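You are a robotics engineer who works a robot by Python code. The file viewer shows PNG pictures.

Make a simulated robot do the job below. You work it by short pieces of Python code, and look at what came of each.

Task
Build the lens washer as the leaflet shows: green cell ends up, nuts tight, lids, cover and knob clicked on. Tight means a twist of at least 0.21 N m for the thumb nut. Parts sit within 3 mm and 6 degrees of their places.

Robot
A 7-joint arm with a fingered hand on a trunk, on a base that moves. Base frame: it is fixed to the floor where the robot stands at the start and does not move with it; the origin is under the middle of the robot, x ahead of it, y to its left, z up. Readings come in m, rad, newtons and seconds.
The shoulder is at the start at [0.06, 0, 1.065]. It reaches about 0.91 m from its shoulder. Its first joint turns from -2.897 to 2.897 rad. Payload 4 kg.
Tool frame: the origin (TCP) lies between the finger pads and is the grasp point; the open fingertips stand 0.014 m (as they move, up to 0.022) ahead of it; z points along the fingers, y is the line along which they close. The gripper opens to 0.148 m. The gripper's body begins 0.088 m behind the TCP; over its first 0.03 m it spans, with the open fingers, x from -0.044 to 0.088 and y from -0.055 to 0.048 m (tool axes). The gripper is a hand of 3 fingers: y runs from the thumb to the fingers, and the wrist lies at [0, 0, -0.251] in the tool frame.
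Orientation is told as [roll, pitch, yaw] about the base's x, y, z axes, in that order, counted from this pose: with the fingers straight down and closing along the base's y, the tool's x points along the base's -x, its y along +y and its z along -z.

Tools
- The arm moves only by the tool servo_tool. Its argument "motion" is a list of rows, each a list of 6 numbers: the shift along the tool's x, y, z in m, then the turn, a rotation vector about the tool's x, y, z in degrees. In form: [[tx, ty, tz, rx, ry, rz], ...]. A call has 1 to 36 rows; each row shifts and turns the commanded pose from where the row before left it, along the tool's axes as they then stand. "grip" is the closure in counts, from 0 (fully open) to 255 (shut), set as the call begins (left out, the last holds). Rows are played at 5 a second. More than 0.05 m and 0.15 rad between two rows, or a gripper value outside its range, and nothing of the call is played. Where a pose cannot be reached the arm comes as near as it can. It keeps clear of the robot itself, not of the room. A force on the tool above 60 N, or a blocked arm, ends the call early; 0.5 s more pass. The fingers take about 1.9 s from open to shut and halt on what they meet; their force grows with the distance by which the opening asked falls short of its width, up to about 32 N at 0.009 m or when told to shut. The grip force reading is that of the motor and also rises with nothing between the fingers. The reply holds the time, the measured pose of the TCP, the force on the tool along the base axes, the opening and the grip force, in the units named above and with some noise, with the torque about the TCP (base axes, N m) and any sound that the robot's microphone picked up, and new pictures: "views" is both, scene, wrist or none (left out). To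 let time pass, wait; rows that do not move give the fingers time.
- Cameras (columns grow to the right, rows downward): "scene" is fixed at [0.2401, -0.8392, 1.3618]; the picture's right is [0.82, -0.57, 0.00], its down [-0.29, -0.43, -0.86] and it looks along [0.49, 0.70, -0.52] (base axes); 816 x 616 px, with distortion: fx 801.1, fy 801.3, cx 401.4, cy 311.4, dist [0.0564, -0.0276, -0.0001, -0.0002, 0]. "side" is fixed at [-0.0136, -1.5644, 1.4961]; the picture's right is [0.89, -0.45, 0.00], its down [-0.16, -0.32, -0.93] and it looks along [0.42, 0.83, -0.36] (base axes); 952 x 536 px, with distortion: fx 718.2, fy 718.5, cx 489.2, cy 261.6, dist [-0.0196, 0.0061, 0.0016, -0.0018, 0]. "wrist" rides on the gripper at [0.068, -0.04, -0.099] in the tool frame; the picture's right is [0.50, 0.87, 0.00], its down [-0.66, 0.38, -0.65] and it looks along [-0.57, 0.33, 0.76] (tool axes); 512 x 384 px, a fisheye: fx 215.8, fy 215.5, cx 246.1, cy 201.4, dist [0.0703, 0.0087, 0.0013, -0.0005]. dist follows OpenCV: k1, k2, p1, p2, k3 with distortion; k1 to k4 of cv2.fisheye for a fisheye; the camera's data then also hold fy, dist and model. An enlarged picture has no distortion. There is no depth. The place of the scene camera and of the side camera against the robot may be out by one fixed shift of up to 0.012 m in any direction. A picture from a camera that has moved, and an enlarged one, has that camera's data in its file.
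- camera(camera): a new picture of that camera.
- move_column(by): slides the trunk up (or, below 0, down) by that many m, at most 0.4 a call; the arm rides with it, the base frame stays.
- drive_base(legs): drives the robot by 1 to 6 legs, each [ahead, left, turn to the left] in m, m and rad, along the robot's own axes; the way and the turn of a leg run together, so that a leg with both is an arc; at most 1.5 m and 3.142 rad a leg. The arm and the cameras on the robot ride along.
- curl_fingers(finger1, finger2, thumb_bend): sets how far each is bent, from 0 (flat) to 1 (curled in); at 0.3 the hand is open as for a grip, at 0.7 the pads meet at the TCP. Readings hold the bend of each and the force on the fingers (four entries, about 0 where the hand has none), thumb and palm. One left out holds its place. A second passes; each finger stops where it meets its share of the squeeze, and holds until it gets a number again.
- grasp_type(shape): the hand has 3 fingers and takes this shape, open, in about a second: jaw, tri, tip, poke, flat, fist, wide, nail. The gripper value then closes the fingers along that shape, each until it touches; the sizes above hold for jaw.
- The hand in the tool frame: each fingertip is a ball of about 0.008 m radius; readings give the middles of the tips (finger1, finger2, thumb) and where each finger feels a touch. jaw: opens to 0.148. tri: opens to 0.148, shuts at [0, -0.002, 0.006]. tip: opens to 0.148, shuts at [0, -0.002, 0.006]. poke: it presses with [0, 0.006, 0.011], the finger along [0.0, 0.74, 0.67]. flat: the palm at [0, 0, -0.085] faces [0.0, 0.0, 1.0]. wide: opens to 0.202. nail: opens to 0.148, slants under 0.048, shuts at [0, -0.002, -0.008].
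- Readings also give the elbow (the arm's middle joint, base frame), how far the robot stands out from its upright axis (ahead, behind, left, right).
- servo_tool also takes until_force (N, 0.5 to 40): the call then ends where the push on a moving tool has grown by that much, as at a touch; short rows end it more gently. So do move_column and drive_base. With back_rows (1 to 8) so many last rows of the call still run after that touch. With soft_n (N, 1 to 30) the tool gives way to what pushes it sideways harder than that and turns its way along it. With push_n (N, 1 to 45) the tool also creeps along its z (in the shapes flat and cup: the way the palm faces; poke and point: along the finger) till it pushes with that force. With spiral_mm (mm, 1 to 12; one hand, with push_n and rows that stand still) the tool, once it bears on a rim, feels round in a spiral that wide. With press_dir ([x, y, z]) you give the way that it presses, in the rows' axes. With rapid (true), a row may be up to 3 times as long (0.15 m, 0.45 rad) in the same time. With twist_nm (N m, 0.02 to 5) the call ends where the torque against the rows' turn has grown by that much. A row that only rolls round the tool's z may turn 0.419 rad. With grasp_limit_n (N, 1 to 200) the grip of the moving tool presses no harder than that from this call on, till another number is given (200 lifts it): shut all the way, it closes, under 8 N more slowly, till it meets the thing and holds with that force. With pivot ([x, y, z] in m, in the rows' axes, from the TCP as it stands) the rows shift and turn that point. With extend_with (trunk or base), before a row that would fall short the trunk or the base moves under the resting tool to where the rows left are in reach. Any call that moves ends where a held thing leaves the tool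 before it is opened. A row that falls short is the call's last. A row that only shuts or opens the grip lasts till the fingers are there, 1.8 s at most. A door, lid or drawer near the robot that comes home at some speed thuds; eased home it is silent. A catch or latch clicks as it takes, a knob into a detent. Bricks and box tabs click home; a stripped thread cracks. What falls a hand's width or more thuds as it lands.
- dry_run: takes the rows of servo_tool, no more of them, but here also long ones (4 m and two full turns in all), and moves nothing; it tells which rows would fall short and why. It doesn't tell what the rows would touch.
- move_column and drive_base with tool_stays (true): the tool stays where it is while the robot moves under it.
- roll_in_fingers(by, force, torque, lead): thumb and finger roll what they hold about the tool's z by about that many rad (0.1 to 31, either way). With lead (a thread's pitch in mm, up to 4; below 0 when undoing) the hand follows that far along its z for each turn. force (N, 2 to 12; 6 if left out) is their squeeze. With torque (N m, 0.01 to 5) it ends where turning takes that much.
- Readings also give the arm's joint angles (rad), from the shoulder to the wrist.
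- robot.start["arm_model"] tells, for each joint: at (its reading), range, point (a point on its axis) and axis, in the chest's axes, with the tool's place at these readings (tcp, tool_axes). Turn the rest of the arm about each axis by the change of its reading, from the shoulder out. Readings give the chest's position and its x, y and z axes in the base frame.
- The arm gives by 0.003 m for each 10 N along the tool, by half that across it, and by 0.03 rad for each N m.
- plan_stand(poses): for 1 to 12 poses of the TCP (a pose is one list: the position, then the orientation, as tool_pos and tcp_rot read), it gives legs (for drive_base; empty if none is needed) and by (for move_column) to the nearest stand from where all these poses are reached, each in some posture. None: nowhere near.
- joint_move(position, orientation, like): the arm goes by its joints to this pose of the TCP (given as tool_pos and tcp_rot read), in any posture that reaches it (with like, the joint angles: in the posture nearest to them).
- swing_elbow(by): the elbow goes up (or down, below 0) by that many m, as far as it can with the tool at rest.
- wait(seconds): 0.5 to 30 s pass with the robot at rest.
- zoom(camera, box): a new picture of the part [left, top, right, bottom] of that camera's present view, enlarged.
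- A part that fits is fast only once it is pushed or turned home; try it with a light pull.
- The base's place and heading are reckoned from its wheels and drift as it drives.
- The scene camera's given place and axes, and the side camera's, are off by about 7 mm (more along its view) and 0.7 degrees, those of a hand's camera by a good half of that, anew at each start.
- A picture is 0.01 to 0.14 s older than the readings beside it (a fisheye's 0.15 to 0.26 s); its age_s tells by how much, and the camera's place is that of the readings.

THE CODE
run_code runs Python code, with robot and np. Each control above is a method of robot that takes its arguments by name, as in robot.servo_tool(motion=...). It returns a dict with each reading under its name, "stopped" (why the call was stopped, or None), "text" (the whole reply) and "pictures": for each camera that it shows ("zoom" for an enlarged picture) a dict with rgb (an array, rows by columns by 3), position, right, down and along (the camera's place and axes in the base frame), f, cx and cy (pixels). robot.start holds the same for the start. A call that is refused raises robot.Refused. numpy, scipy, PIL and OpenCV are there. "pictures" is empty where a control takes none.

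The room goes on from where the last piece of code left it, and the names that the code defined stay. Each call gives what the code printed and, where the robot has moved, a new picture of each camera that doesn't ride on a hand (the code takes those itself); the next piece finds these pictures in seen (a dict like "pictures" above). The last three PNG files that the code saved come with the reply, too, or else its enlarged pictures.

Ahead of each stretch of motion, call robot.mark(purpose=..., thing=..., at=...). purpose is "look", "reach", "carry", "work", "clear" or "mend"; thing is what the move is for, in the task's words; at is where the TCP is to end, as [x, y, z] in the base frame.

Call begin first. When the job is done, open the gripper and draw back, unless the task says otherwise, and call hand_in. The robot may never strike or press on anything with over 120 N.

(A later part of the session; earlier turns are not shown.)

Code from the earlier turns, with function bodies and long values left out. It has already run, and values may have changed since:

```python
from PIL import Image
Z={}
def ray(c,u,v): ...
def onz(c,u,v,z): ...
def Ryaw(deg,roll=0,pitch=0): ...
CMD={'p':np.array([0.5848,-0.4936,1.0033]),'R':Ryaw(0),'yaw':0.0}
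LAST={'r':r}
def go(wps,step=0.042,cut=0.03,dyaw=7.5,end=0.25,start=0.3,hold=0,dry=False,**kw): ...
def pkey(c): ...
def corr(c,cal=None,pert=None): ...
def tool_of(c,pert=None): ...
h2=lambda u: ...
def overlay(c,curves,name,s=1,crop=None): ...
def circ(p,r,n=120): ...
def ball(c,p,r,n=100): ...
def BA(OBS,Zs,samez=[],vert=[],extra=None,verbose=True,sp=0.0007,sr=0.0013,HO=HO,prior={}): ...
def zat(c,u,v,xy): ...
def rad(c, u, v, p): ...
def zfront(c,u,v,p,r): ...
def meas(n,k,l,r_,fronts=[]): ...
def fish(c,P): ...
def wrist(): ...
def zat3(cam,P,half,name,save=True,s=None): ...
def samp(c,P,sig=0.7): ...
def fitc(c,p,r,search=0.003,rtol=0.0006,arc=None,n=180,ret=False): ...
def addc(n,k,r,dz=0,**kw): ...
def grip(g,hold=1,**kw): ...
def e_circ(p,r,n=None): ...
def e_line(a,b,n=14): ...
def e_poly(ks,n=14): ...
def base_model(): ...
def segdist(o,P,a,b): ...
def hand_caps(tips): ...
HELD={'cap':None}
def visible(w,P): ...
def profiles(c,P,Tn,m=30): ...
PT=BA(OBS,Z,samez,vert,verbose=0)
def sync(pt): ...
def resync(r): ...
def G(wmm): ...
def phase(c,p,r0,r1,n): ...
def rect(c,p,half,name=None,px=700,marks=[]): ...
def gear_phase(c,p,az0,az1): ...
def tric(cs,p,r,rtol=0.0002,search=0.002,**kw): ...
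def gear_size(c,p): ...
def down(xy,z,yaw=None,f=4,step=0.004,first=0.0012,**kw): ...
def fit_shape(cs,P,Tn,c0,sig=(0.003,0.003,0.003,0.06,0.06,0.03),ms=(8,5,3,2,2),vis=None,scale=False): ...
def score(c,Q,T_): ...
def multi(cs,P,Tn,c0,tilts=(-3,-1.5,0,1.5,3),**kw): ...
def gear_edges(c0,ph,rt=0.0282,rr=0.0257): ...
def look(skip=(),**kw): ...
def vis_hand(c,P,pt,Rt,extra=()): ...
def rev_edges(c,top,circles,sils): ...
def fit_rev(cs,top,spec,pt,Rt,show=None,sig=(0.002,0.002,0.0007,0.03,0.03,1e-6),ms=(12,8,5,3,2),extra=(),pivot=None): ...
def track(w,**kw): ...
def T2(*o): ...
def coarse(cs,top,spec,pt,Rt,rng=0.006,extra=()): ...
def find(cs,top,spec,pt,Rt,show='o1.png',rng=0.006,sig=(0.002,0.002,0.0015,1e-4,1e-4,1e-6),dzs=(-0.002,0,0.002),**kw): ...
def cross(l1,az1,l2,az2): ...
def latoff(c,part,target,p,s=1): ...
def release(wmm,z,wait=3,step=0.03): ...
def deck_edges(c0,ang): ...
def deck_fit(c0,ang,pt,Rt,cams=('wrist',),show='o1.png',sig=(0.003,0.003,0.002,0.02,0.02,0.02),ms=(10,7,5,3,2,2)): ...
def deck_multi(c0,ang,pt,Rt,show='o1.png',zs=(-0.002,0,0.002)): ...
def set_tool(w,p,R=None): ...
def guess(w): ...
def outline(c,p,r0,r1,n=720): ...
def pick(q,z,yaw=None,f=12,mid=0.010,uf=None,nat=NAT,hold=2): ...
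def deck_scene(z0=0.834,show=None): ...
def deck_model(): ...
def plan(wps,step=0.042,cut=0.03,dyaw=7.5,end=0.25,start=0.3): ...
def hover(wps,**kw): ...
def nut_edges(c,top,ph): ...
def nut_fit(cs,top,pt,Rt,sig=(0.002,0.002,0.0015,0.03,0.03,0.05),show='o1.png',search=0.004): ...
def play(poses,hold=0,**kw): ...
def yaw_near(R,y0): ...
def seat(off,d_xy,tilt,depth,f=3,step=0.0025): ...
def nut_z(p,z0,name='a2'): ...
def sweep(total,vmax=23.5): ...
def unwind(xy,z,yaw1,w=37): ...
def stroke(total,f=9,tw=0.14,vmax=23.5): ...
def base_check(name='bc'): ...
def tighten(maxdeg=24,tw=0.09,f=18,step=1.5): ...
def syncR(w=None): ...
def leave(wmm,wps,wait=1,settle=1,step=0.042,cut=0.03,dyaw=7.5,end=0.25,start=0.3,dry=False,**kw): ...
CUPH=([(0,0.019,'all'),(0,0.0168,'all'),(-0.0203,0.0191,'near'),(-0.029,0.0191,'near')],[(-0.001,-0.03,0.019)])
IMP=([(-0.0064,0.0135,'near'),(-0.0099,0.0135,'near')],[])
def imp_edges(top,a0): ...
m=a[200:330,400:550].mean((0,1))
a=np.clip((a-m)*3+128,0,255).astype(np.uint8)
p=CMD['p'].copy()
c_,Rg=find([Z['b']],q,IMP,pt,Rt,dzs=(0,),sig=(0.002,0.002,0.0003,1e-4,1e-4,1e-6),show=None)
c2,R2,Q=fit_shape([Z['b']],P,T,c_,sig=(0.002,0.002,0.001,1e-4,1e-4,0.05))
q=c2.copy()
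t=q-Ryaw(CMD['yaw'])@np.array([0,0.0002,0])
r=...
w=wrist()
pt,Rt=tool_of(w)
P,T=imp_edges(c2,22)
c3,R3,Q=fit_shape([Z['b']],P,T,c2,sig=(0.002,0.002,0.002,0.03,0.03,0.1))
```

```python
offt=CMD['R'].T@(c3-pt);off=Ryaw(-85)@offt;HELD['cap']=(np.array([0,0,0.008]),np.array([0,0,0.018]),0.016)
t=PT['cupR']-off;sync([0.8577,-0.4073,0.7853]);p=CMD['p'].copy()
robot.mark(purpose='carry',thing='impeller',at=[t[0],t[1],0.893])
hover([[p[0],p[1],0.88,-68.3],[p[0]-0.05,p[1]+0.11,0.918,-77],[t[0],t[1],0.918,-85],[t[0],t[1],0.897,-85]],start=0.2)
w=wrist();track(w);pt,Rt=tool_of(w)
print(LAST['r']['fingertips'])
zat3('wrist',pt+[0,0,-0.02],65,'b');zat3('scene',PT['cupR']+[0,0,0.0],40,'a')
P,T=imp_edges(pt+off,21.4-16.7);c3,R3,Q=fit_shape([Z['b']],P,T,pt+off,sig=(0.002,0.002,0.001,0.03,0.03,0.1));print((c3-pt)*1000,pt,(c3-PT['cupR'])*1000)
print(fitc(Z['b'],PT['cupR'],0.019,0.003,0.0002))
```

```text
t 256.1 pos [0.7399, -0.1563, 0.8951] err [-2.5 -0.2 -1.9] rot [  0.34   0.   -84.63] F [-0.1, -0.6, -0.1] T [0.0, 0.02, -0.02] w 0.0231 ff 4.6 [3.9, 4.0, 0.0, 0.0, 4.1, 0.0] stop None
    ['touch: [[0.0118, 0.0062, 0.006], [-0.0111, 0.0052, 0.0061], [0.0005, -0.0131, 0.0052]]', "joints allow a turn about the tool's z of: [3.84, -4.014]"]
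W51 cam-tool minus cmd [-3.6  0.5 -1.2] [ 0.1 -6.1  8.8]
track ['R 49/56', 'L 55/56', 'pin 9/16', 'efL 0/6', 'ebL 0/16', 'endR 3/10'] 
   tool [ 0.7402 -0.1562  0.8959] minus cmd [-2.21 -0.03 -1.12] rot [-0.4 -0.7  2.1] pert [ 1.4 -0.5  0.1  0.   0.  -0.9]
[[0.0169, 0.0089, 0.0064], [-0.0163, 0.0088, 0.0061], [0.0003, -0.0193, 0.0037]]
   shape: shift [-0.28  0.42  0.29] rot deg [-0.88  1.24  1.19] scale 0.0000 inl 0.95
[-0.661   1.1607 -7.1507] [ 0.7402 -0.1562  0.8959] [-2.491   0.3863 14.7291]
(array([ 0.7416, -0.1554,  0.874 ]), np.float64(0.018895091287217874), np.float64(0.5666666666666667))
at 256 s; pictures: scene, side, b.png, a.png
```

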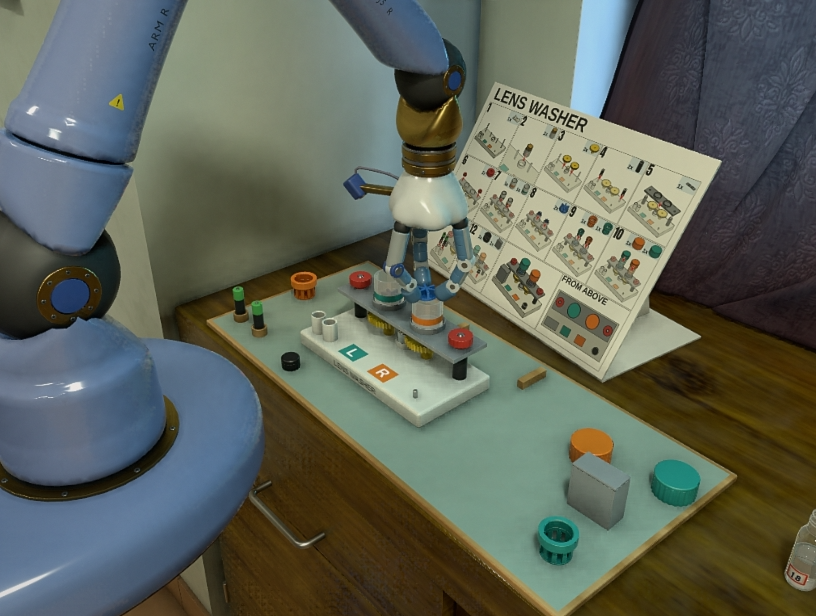

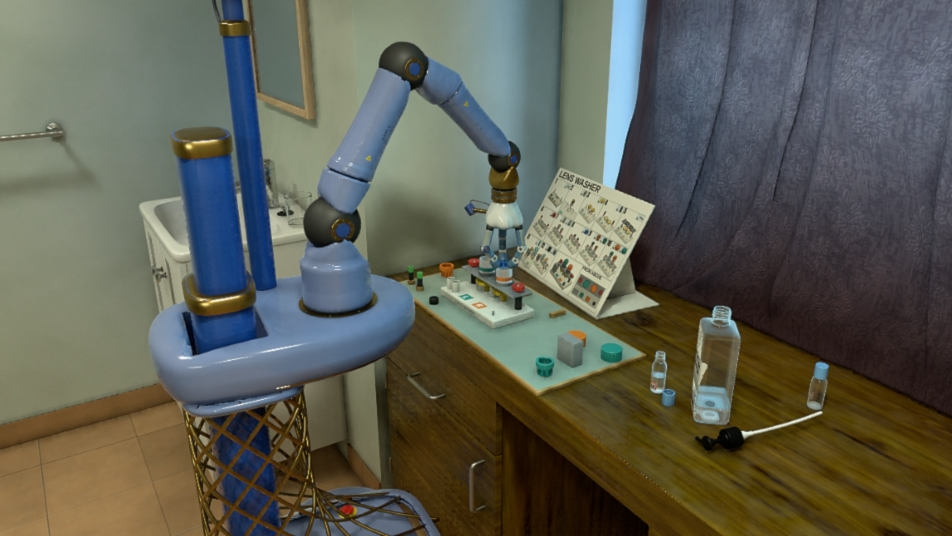

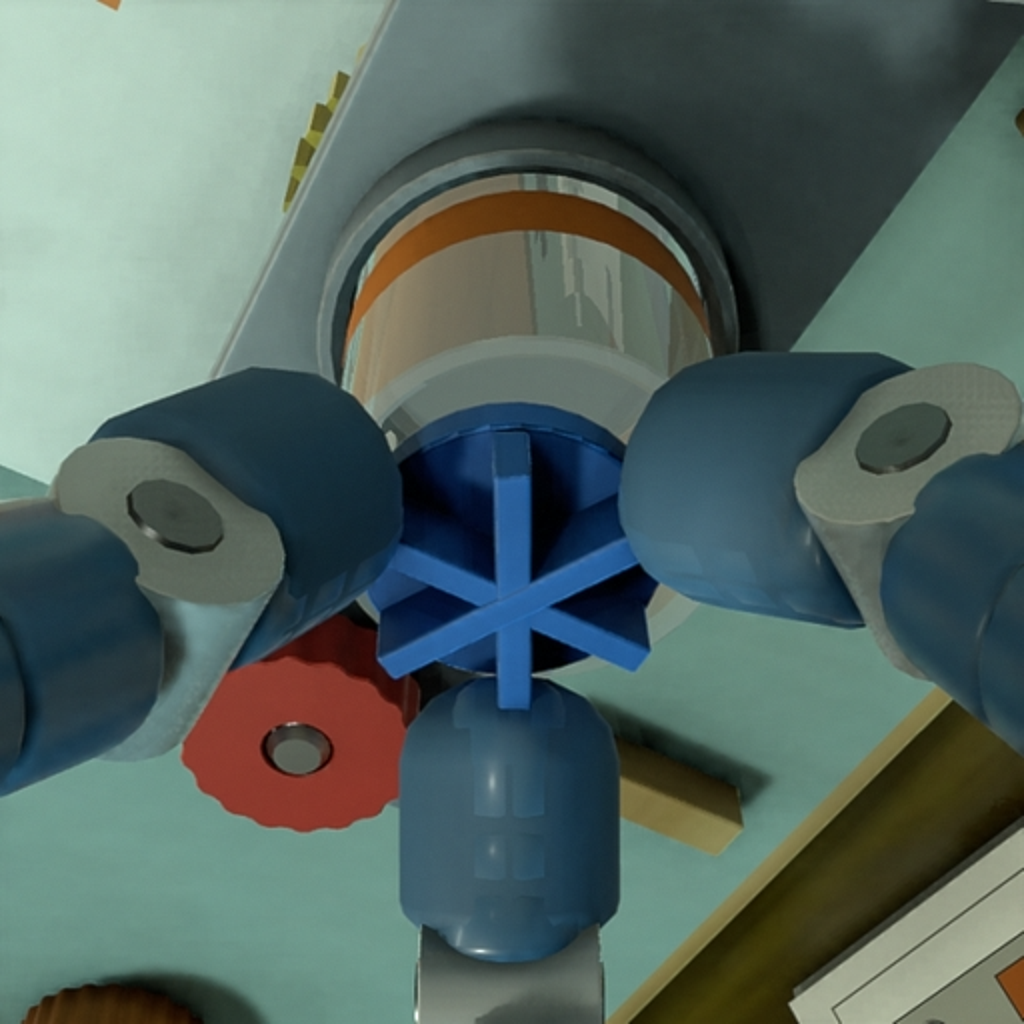

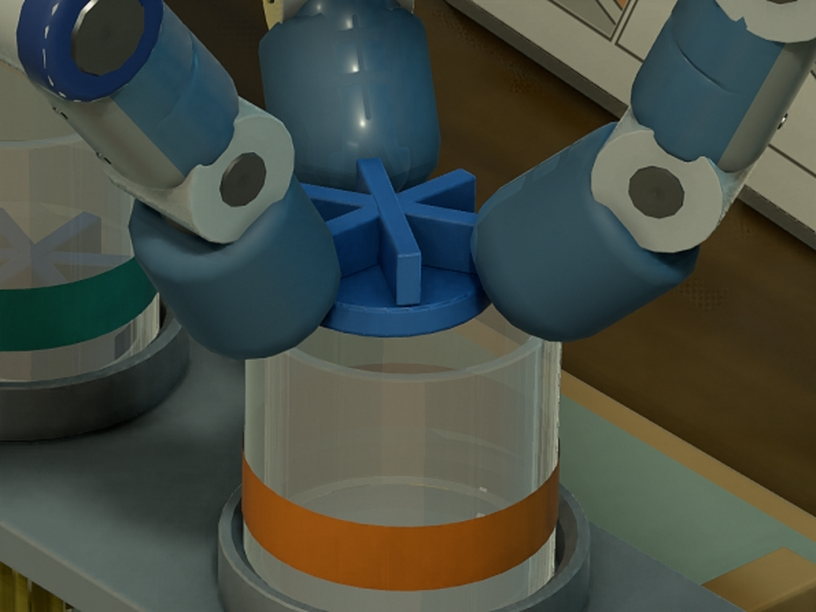

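```python
p=CMD['p'].copy();d=np.array([0.0018,-0.0003,0])
r=play([(p+d*0.5+[0,0,-0.0004],CMD['R']),(p+d+[0,0,-0.001],CMD['R']),(p+d+[0,0,-0.0018],CMD['R'])],hold=2,grasp_limit_n=1)
w=wrist();track(w);pt,Rt=tool_of(w)
print(LAST['r']['fingertips'])
zat3('wrist',pt+[0,0,-0.02],65,'b');zat3('scene',PT['cupR']+[0,0,0.0],40,'a')
P,T=imp_edges(pt+off,5.9);c3,R3,Q=fit_shape([Z['b']],P,T,pt+off,sig=(0.002,0.002,0.001,0.03,0.03,0.1));print((c3-pt)*1000,pt,(c3-PT['cupR'])*1000)
print(fitc(Z['b'],PT['cupR'],0.019,0.003,0.0002))
```

```text
t 257.2 pos [0.7435, -0.1564, 0.8918] err [-0.7  0.  -3.4] rot [  0.34   0.   -84.63] F [-0.2, 0.4, 0.0] T [-0.01, 0.0, 0.01] w 0.0228 ff 1.4 [1.5, 1.5, 0.0, 0.1, 1.6, 0.0] stop None
    ['mean force: [0.04, 0.03, 0.09]', 'touch: [[0.0119, 0.006, 0.0062], [-0.0112, 0.0063, 0.0061], [-0.0003, -0.0135, 0.0057]]', "joints allow a turn about the tool's z of: [3.84, -4.014]"]
W52 cam-tool minus cmd [-1.7  0.3 -2.3] [-0.2 -4.2  9.6]
track ['R 48/56', 'L 54/56', 'pin 5/16', 'ebL 1/16', 'endR 3/11'] 
   tool [ 0.7428 -0.1572  0.8922] minus cmd [-1.38 -0.77 -2.98] rot [-0.7  0.4  2.1] pert [ 0.4 -1.  -0.7  0.  -0.7 -1.6]
[[0.0182, 0.0085, 0.0055], [-0.0163, 0.0088, 0.0061], [0.0, -0.0199, 0.0058]]
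   shape: shift [-0.44  0.51  0.26] rot deg [-0.49  0.73  0.22] scale 0.0000 inl 0.96
[-0.8157  1.2556 -7.1788] [ 0.7428 -0.1572  0.8922] [-0.0133 -0.5554 11.0402]
(array([ 0.7416, -0.1553,  0.874 ]), np.float64(0.018882888091749338), np.float64(0.6611111111111111))
at 257 s; pictures: scene, side, b.png, a.png
```

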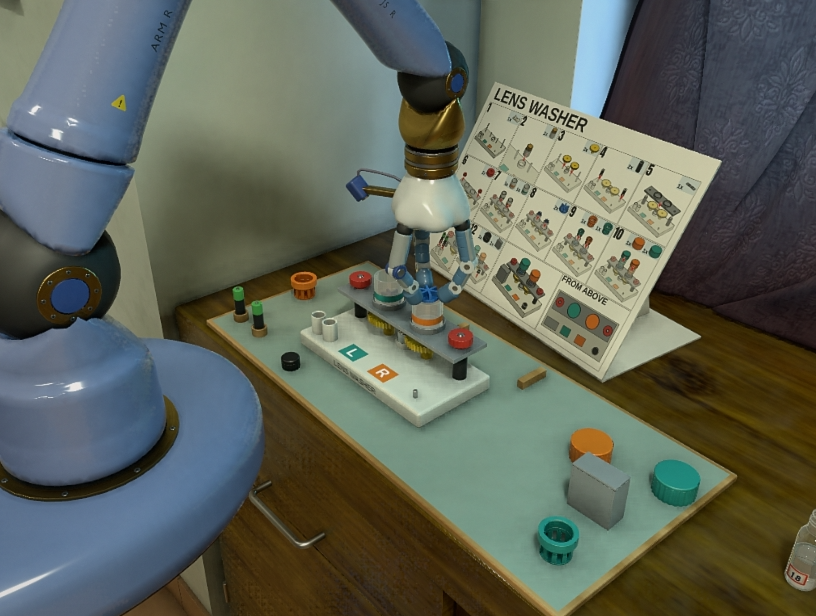

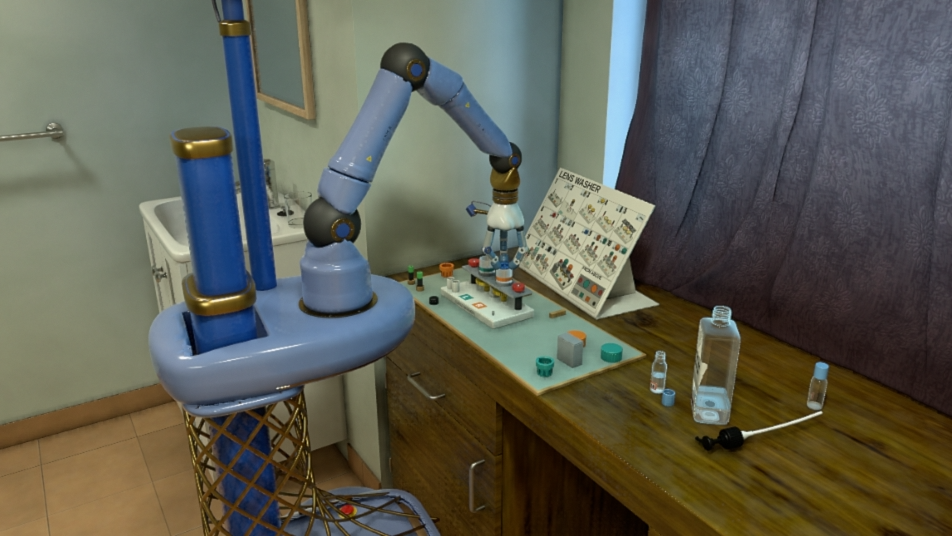

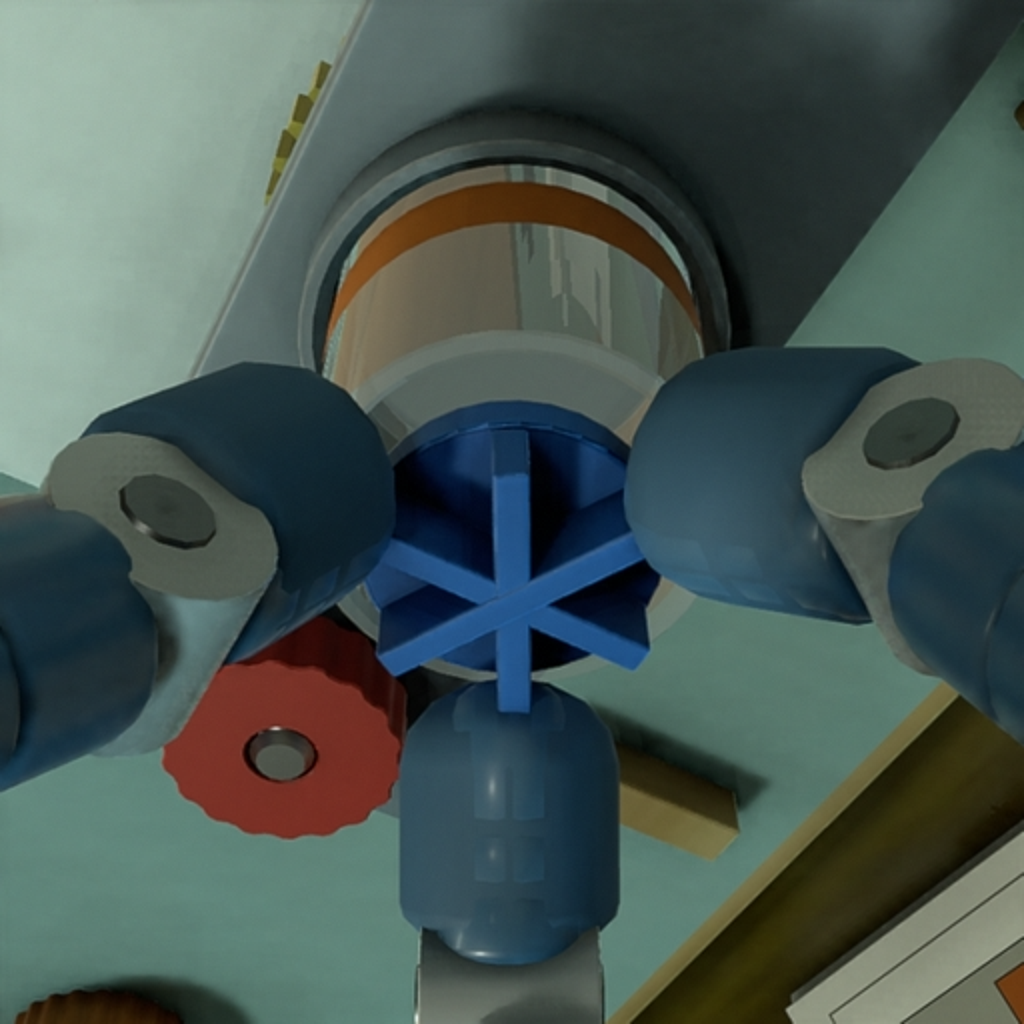

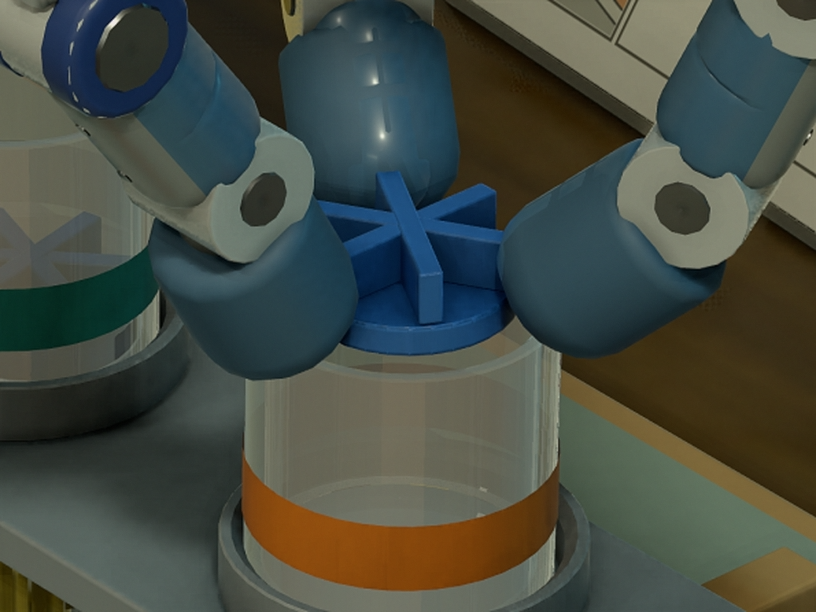

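```python
sync([0.7430,-0.1568,0.8925])
robot.mark(purpose='clear',thing='impeller',at=[0.743,-0.1568,0.8925])
r=grip(G(29),hold=1);HELD['cap']=None
w=wrist();track(w);pt,Rt=tool_of(w)
def boost(z,name):
    a=z['rgb'].astype(float);a=np.clip((a-np.array([85,85,70]))*4+110,0,255).astype(np.uint8);Image.fromarray(a).save(name)
zat3('wrist',PT['cupR']+[0,0,-0.022],40,'b');zat3('scene',PT['cupR']+[0,0,-0.024],20,'a',save=False);boost(Z['a'],'a.png')
```

```text
t 258.3 pos [0.7435, -0.1564, 0.8919] err [ 0.5  0.4 -0.6] rot [  0.34   0.   -84.63] F [0.9, 0.3, 0.9] T [-0.02, -0.03, 0.01] w 0.027 ff 0.1 [0.0, 0.0, 0.0, 0.1, 0.0, 0.0] stop None
    ['mean force: [0.2, -0.16, 0.43]', "joints allow a turn about the tool's z of: [3.84, -4.014]"]
   tips r [22.5 22.6 23.4] z [6.4 6.5 6.3] centre [-0.07 -0.55] dia 29.7
W53 cam-tool minus cmd [-0.5  0.6  0.5] [-0.2 -4.4  9.6]
track ['R 48/56', 'L 56/56', 'pin 5/16', 'ebL 1/16', 'endR 2/13'] 
   tool [ 0.7427 -0.1572  0.8924] minus cmd [-0.27 -0.39 -0.12] rot [-0.7  0.4  2.1] pert [ 0.3 -0.9 -0.7  0.  -0.6 -1.6]
at 258 s; pictures: scene, side, b.png, a.png
```

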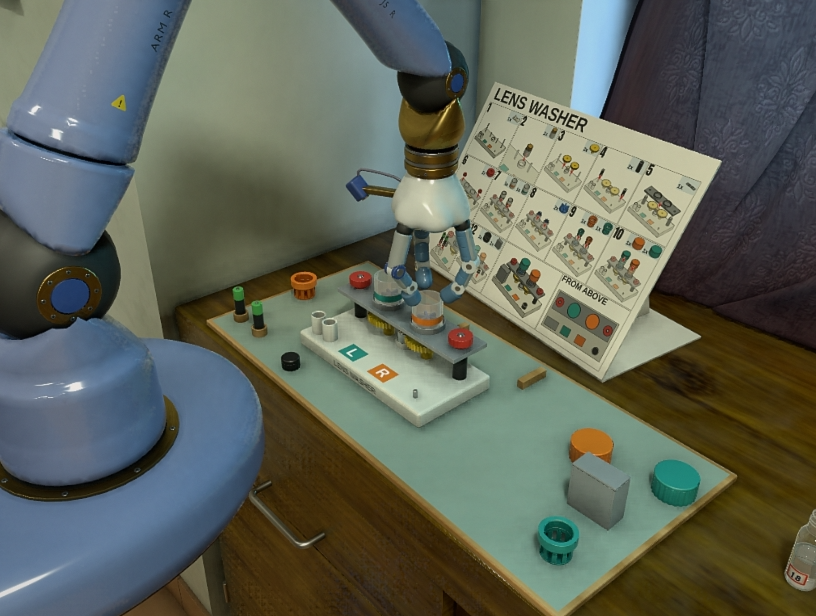

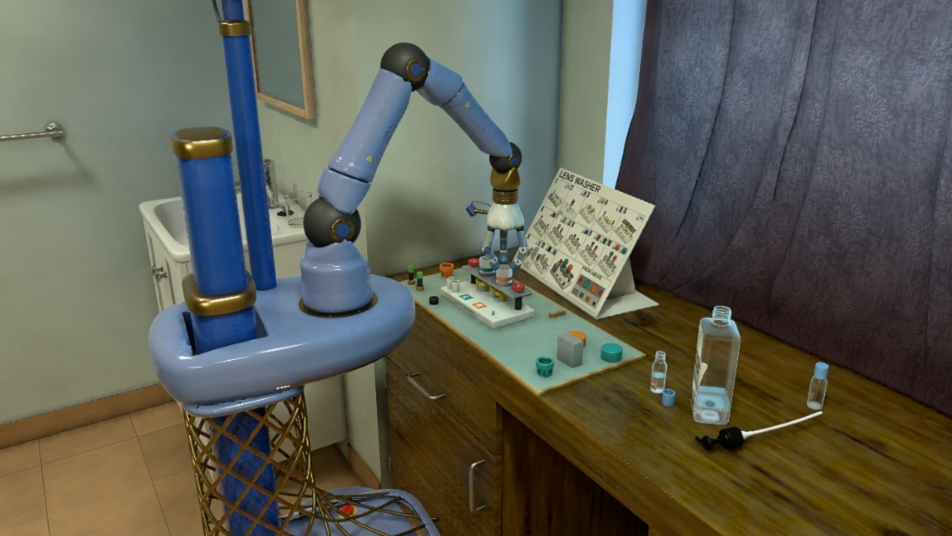

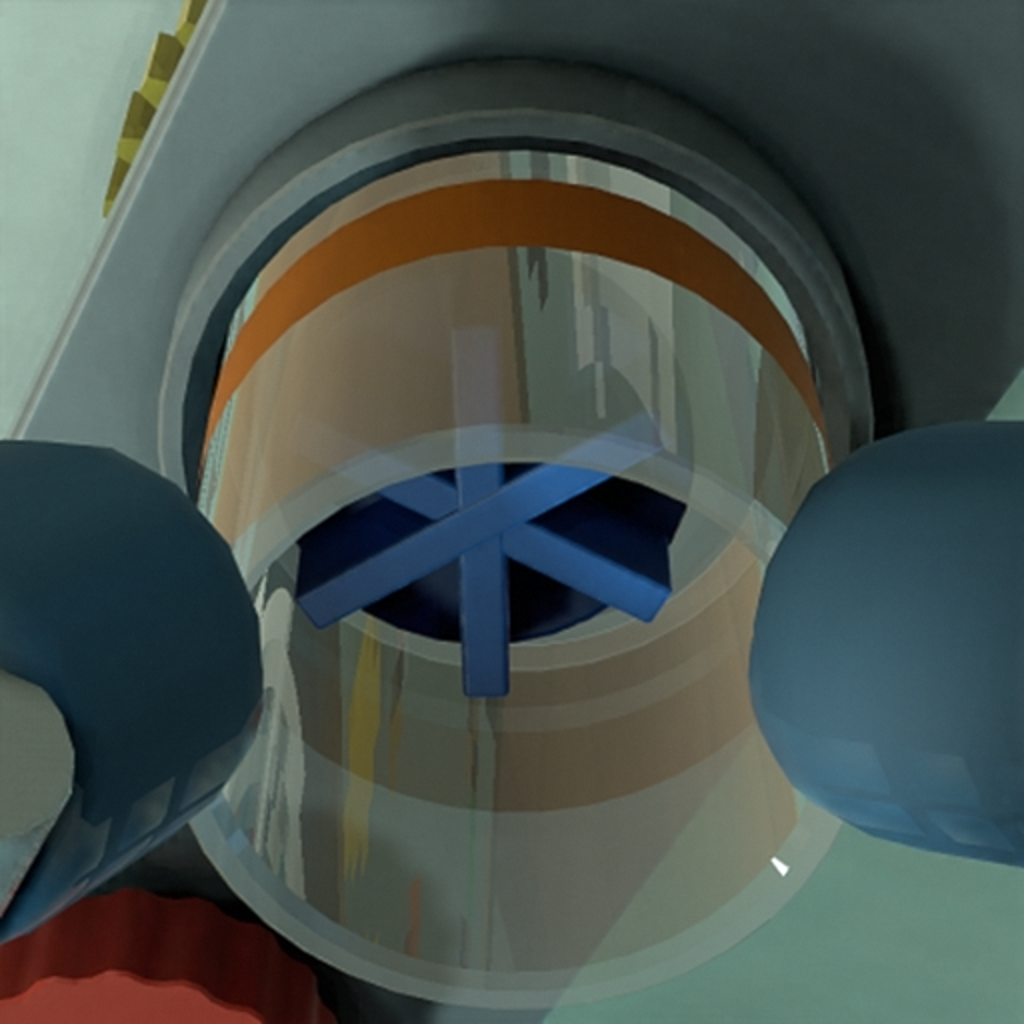

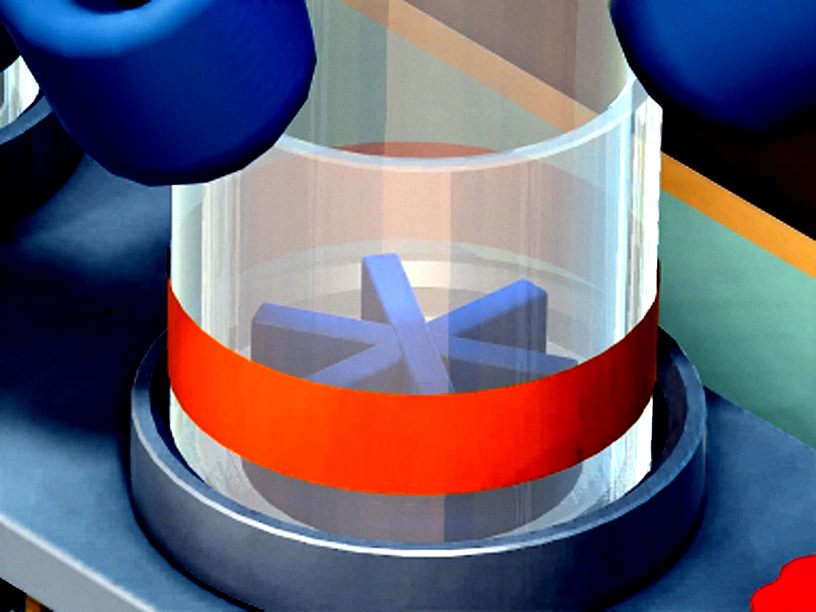

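```python
cw,Rg=find([Z['b']],PT['cupR'],CUPH,pt,Rt,dzs=(0,),show=None,sig=(0.002,0.002,0.0002,1e-4,1e-4,1e-6))
o1,d1=ray(Z['b'],h2(482),h2(517));o2,d2=ray(Z['a'],415,338)
A=np.c_[d1,-d2];s=np.linalg.lstsq(A,o2-o1,rcond=None)[0];print(o1+s[0]*d1,o2+s[1]*d2)
top=o1+s[0]*d1
P,T=imp_edges(top,6.5);c3,R3,Q=fit_shape([Z['b']],P,T,top,sig=(0.002,0.002,0.002,0.03,0.03,0.1));print(c3,(c3-cw)*1000,(c3-PT['rgR'])*1000)
l1,a1=latoff(Z['a'],[(415,338)],[(167,338),(659,338)],PT['cupR']);l2,a2=latoff(Z['b'],[(482,517)],[(206,440),(827,440)],PT['cupR'],2);print(l1,a1,l2,a2,cross(l1,a1,l2,a2))
```

```text
dz 0 [-0.04 -0.15 -0.3 ] score 0.550
   shape: shift [ 0.05 -0.07 -0.18] rot deg [-0. -0.  0.] scale -0.0000 inl 0.86
   found [ 0.742  -0.1556  0.8735] vs start [ 0.01 -0.22 -0.49] vs tool [ -0.71   1.57 -18.87]
[ 0.7406 -0.1572  0.8488] [ 0.7408 -0.1573  0.8489]
   shape: shift [ 0.2  -0.39 -0.25] rot deg [ 0.43  0.82 -0.12] scale -0.0000 inl 0.88
[ 0.7408 -0.1576  0.8486] [ -1.2419  -1.9575 -24.938 ] [-1.6203 -2.2809  7.1668]
0.00017331472803800343 -36.403400449067995 0.0021102189324639056 -144.39467115027608 [-0.0012 -0.0019]
at 258 s; pictures: none, as the robot has not moved
```

```python
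PT['cupR']=np.array([0.7420,-0.1552,0.8740])
sp=robot.start['pictures'];print(sp.keys(),{k:v for k,v in robot.start.items() if k in('tool_pos','tcp_rot','fingertips','bend','shape')})
Image.fromarray(sp['scene']['rgb']).save('s0.png')
for k in Z:
    if not k.startswith('W'): print(k,end=' ')
if 'side' in sp: Image.fromarray(sp['side']['rgb']).save('s1.png')
Image.fromarray(sp['wrist']['rgb']).resize((1024,768)).save('s2.png')
```

```text
dict_keys(['scene', 'wrist', 'side']) {'tool_pos': [0.3203, -0.2799, 1.003], 'tcp_rot': [0.002, 0.002, 0.0], 'shape': 'jaw', 'bend': [0.3, 0.3, 0.3], 'fingertips': [[0.0714, 0.0416, 0.0051], [-0.0707, 0.041, 0.0059], [-0.0003, -0.0823, 0.0056]]}
a b c d e f g h i s1 s2 w1 w2 w3 p1 p2 p3 p4 p5 p6 p7 p8 p9 f1 f2 all wb sb S C x1 x2 x3 h1 h2 y1 y2 y3 y4 y5 k1 k2 k3 m1 m2 m3 m4 m5 m6 m7 m8 a1 a2 a3 b1 b0 b2 d0 d1 d2 e0 e1 bc i1 i2
at 258 s; pictures: s0.png, s1.png, s2.png
```

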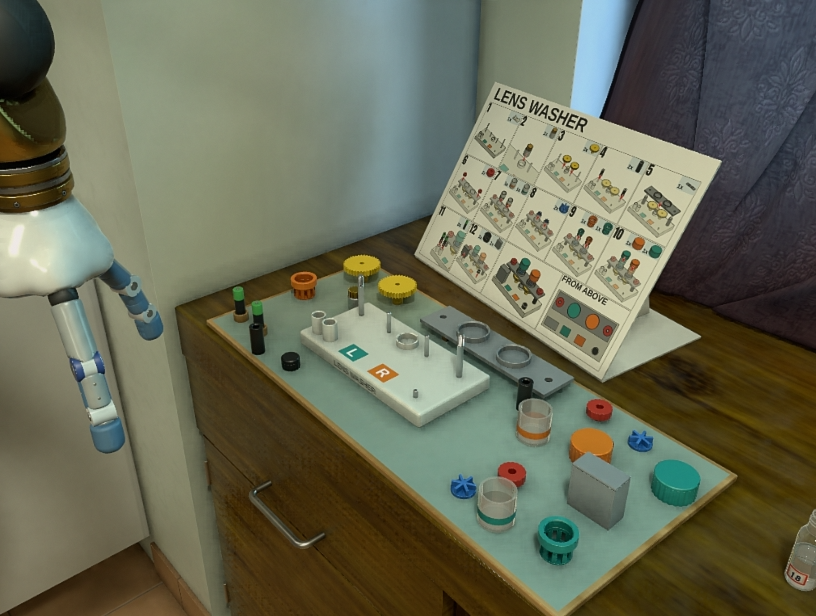

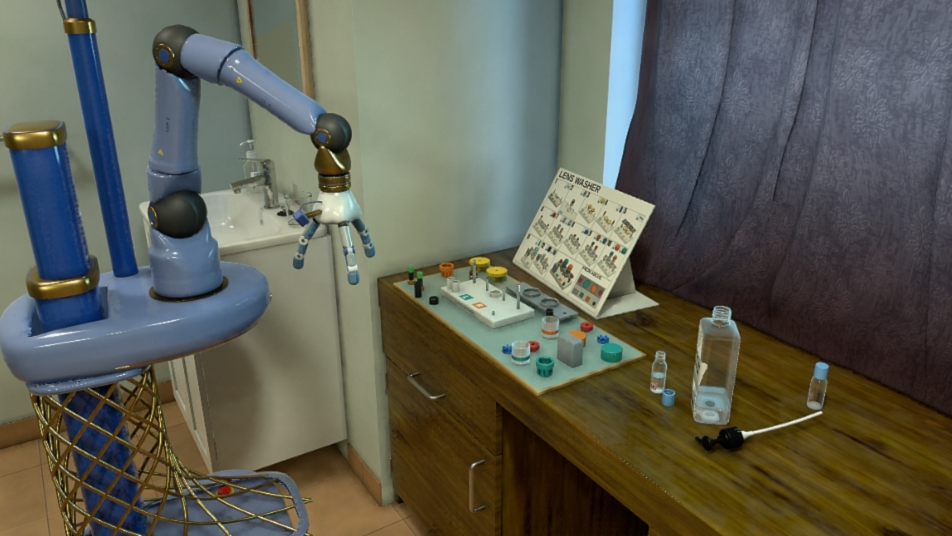

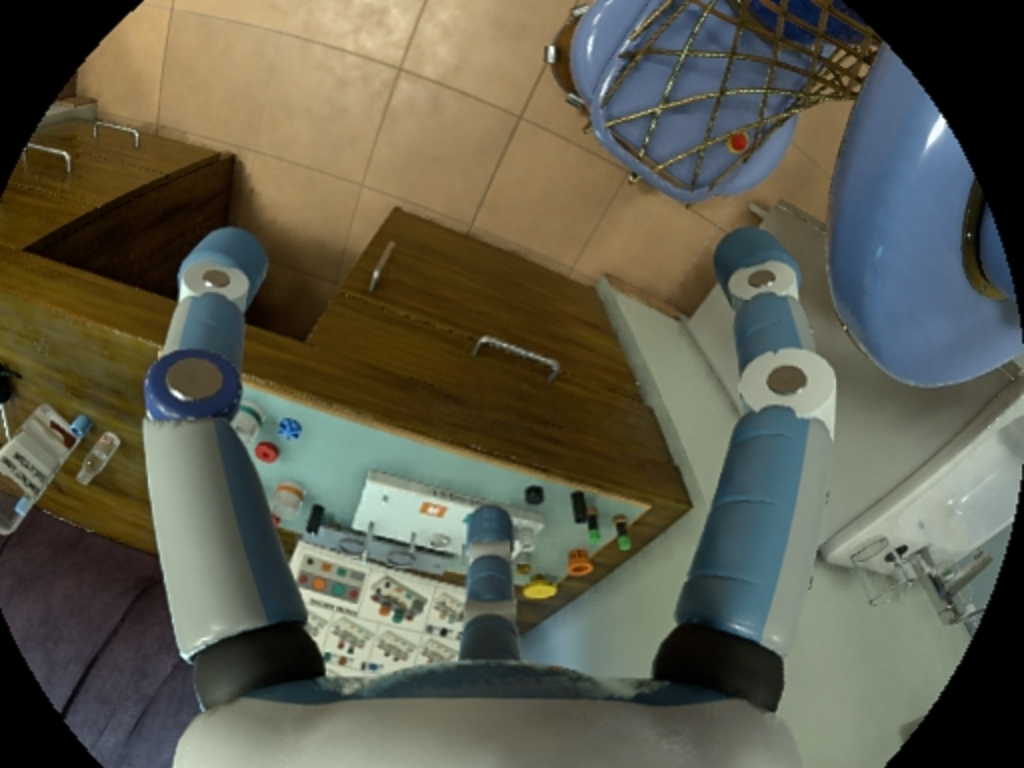

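```python
p=CMD['p'].copy();tip=np.array([0.7348,-0.0838]);rr=0.0712;a=np.radians(-85+270);t=tip-rr*np.array([np.cos(a),np.sin(a)]);print(t)
robot.mark(purpose='mend',thing='impeller in the teal cup',at=[t[0],t[1],0.868])
hover([[p[0],p[1],0.915,-85],[t[0],t[1],0.915,-85],[t[0],t[1],0.899,-85]],grip=G(125),grasp_limit_n=9,step=0.025,cut=0.012)
w=wrist();track(w);pt,Rt=tool_of(w)
print(LAST['r']['fingertips'],pt+Rt@np.array(LAST['r']['fingertips'][2]))
zat3('wrist',PT['cupL']+[0,0,0.0],60,'b');zat3('scene',PT['cupL']+[0,0,0.005],50,'a')
```

```text
[ 0.8057 -0.0776]
t 261.0 pos [0.8062, -0.0778, 0.8992] err [ 0.5 -0.2  0.2] rot [  0.34   0.   -84.63] F [-0.5, -0.2, -0.1] T [0.01, -0.04, -0.02] w 0.1242 ff 0.0 [0.0, 0.0, 0.1, 0.0, 0.0, 0.0] stop None
    ["joints allow a turn about the tool's z of: [3.491, -3.84]"]
W54 cam-tool minus cmd [-0.1  0.6 -0.2] [ 1.7 -4.9  6.6]
track ['R 10/10', 'L 55/56', 'well1 14/19', 'well2 46/48', 'endL 0/12', 'efL 15/15', 'ebL 7/16', 'ebR 0/12'] 
   tool [ 0.8055 -0.0784  0.9   ] minus cmd [-0.22 -0.79  0.99] rot [0.6 0.4 1. ] pert [-0.1 -1.3  1.1 -0.7 -0.1  0.2]
[[0.0615, 0.0354, 0.0059], [-0.0613, 0.0346, 0.0063], [-0.0002, -0.07, 0.0061]] [ 0.7359 -0.0852  0.8935]
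at 261 s; pictures: scene, side, b.png, a.png
```

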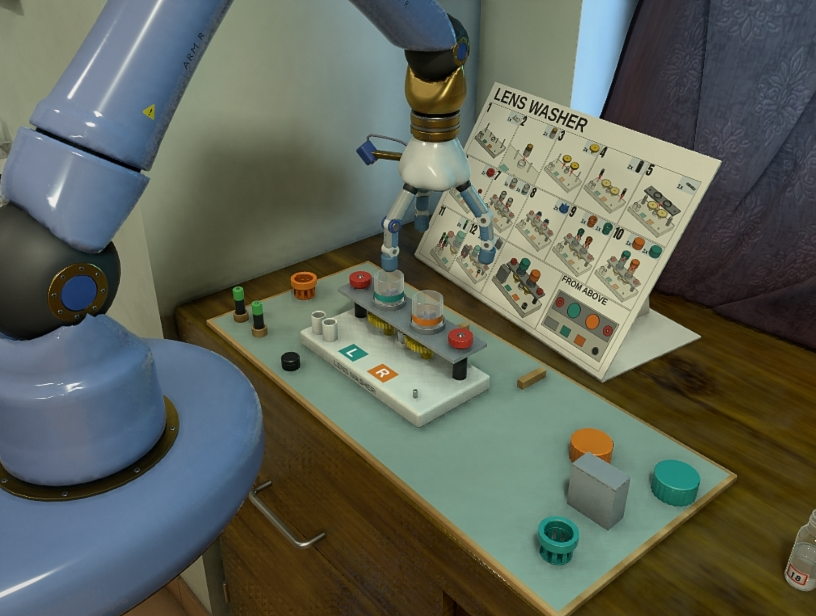

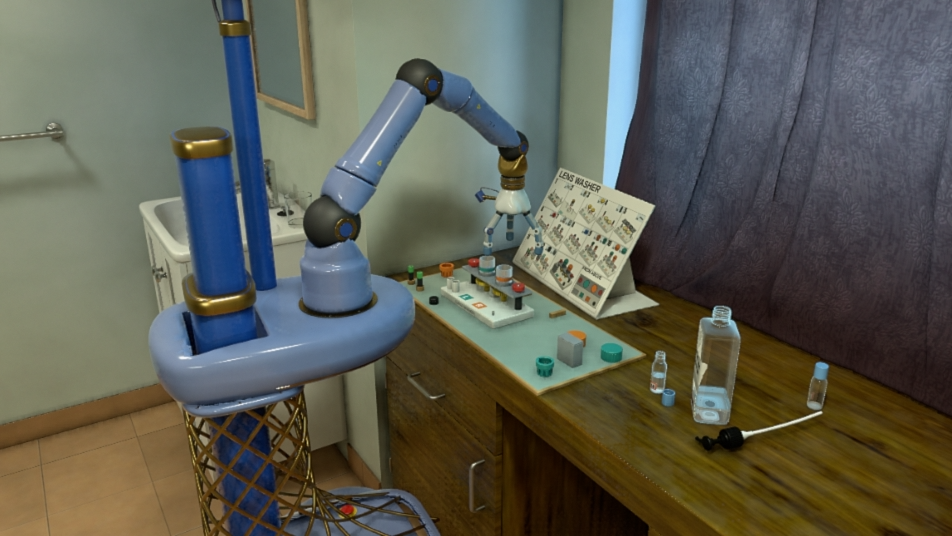

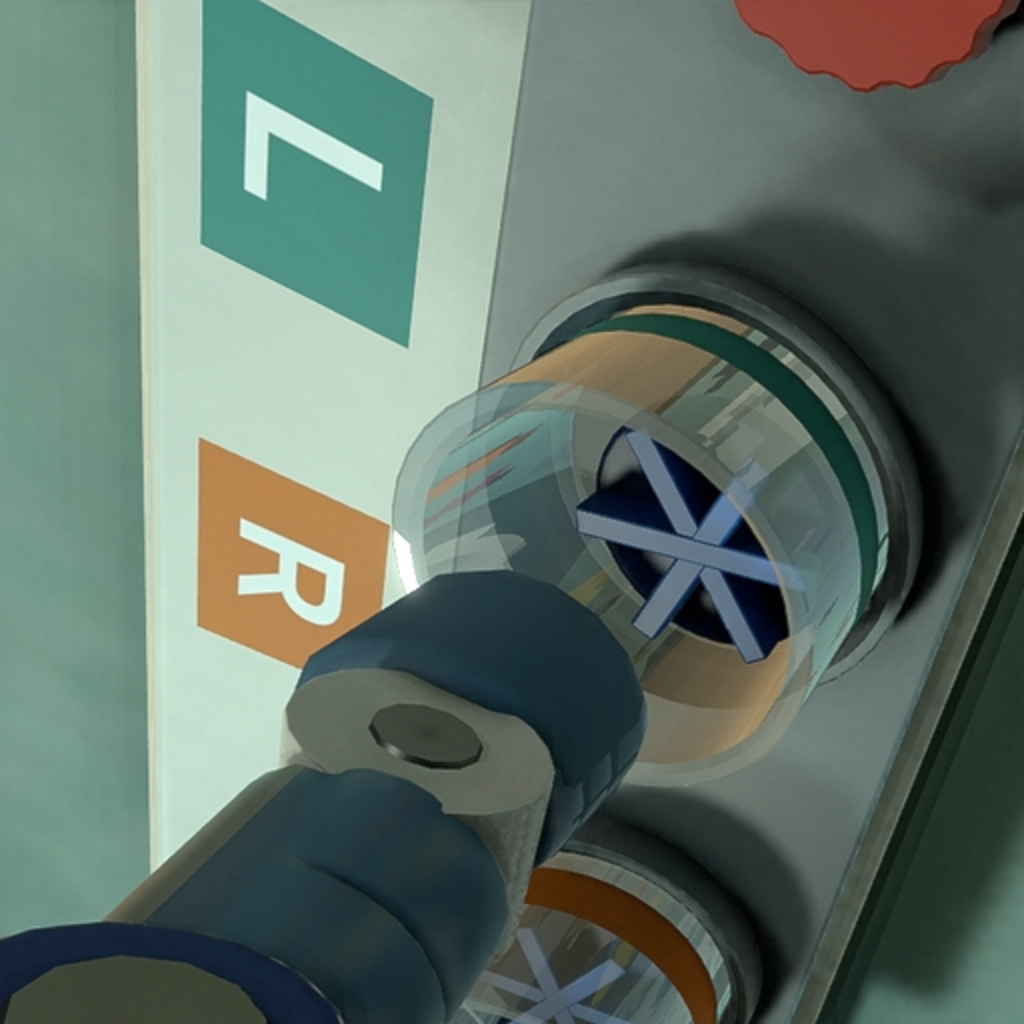

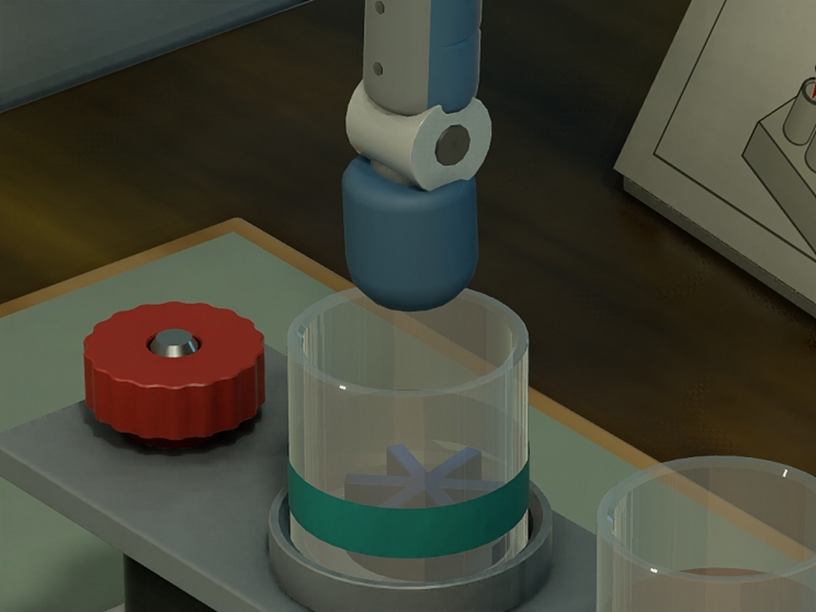

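```python
cw,Rg=find([Z['b']],PT['cupL'],CUPH,pt,Rt,dzs=(0,),show=None,sig=(0.002,0.002,0.0002,1e-4,1e-4,1e-6))
l1,a1=latoff(Z['a'],[(343,205),(478,215)],[(288,400),(529,400)],PT['cupL'])
rs=[rad(Z['b'],h2(u),h2(v),cw) for u,v in[(330,645),(380,610),(575,828),(610,785)]];print(np.round(np.array(rs)*1000,1))
o,_=corr(Z['b']);a2=np.degrees(np.arctan2(cw[1]-o[1],cw[0]-o[0]))-90;l2=-np.mean(rs);print(l1,a1,l2,a2,cross(l1,a1,l2,a2)*1000)
P,T=imp_edges(PT['iL'],20.5);c3,R3,Q=fit_shape([Z['b']],P,T,PT['iL'],sig=(0.002,0.002,0.0003,0.01,0.01,0.1));print(c3,(c3-cw)*1000)
print(onz(Z['a'],411,249,0.8912))
```

```text
dz 0 [ 0.   -0.47 -0.17] score 0.595
   shape: shift [-0.02 -0.04 -0.12] rot deg [ 0. -0.  0.] scale -0.0000 inl 0.79
   found [ 0.7338 -0.0823  0.8738] vs start [-0.02 -0.52 -0.29] vs tool [-71.73  -3.94 -26.18]
[-10.1 -10.1   9.4   9.5]
0.0005240904410689353 -33.21487713891481 0.0003212098946431502 -198.38047331410135 [-1.3327 -2.9922]
   shape: shift [ 0.2  -0.29 -0.05] rot deg [ 0.12 -0.01 -0.57] scale -0.0000 inl 0.79
[ 0.7354 -0.085   0.8491] [  1.6186  -2.6756 -24.7564]
[ 0.7329 -0.0844  0.8912]
at 261 s; pictures: none, as the robot has not moved
```

```python
p=CMD['p'].copy()
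r=go([[p[0]+0.0017,p[1]+0.0007,p[2]-0.005,-85],[p[0]+0.0017,p[1]+0.0007,p[2]-0.036,-85]],step=0.0045,cut=0.002,start=0.5,end=0.5,until_force=2)
if r['stopped']: CMD['p'][2]=r['tool_pos'][2]+0.0005
w=wrist();track(w,keys=['R','L','well1','well2','efL']);pt,Rt=tool_of(w)
zat3('wrist',PT['cupL']+[0,0,-0.015],60,'b');zat3('scene',PT['cupL']+[0,0,-0.015],32,'a',save=False);boost(Z['a'],'a.png')
```

```text
t 263.8 pos [0.8083, -0.075, 0.8659] err [0.9 1.9 2.9] rot [  0.17   0.06 -84.57] F [-1.1, 0.8, 2.1] T [0.01, 0.06, -0.01] w 0.1242 ff 0.2 [0.0, 0.0, 0.1, 0.1, 1.1, 0.0] stop stopped in row 10: the force on the tool changed by as much as was asked; the commanded pose now lies on the row's line, as far along as the tool got
    ['touch: [-, -, [-0.0008, -0.0743, 0.013]]', "joints allow a turn about the tool's z of: [3.491, -3.84]", "stopped in row 10: the force on the tool changed by as much as was asked; the commanded pose now lies on the row's line, as far along as the tool got"]
W55 cam-tool minus cmd [-1.5  1.6 -0.8] [ 0.2 -3.1  7.6]
track ['R 29/34', 'L 56/56', 'well1 12/16', 'well2 46/48', 'efL 14/15'] 
   tool [ 0.8074 -0.0771  0.8656] minus cmd [-0.04 -0.17 -0.83] rot [-0.6 -0.6  1.2] pert [ 1.4 -1.8 -0.   0.3 -0.1  0.4]
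at 264 s; pictures: scene, side, b.png, a.png
```

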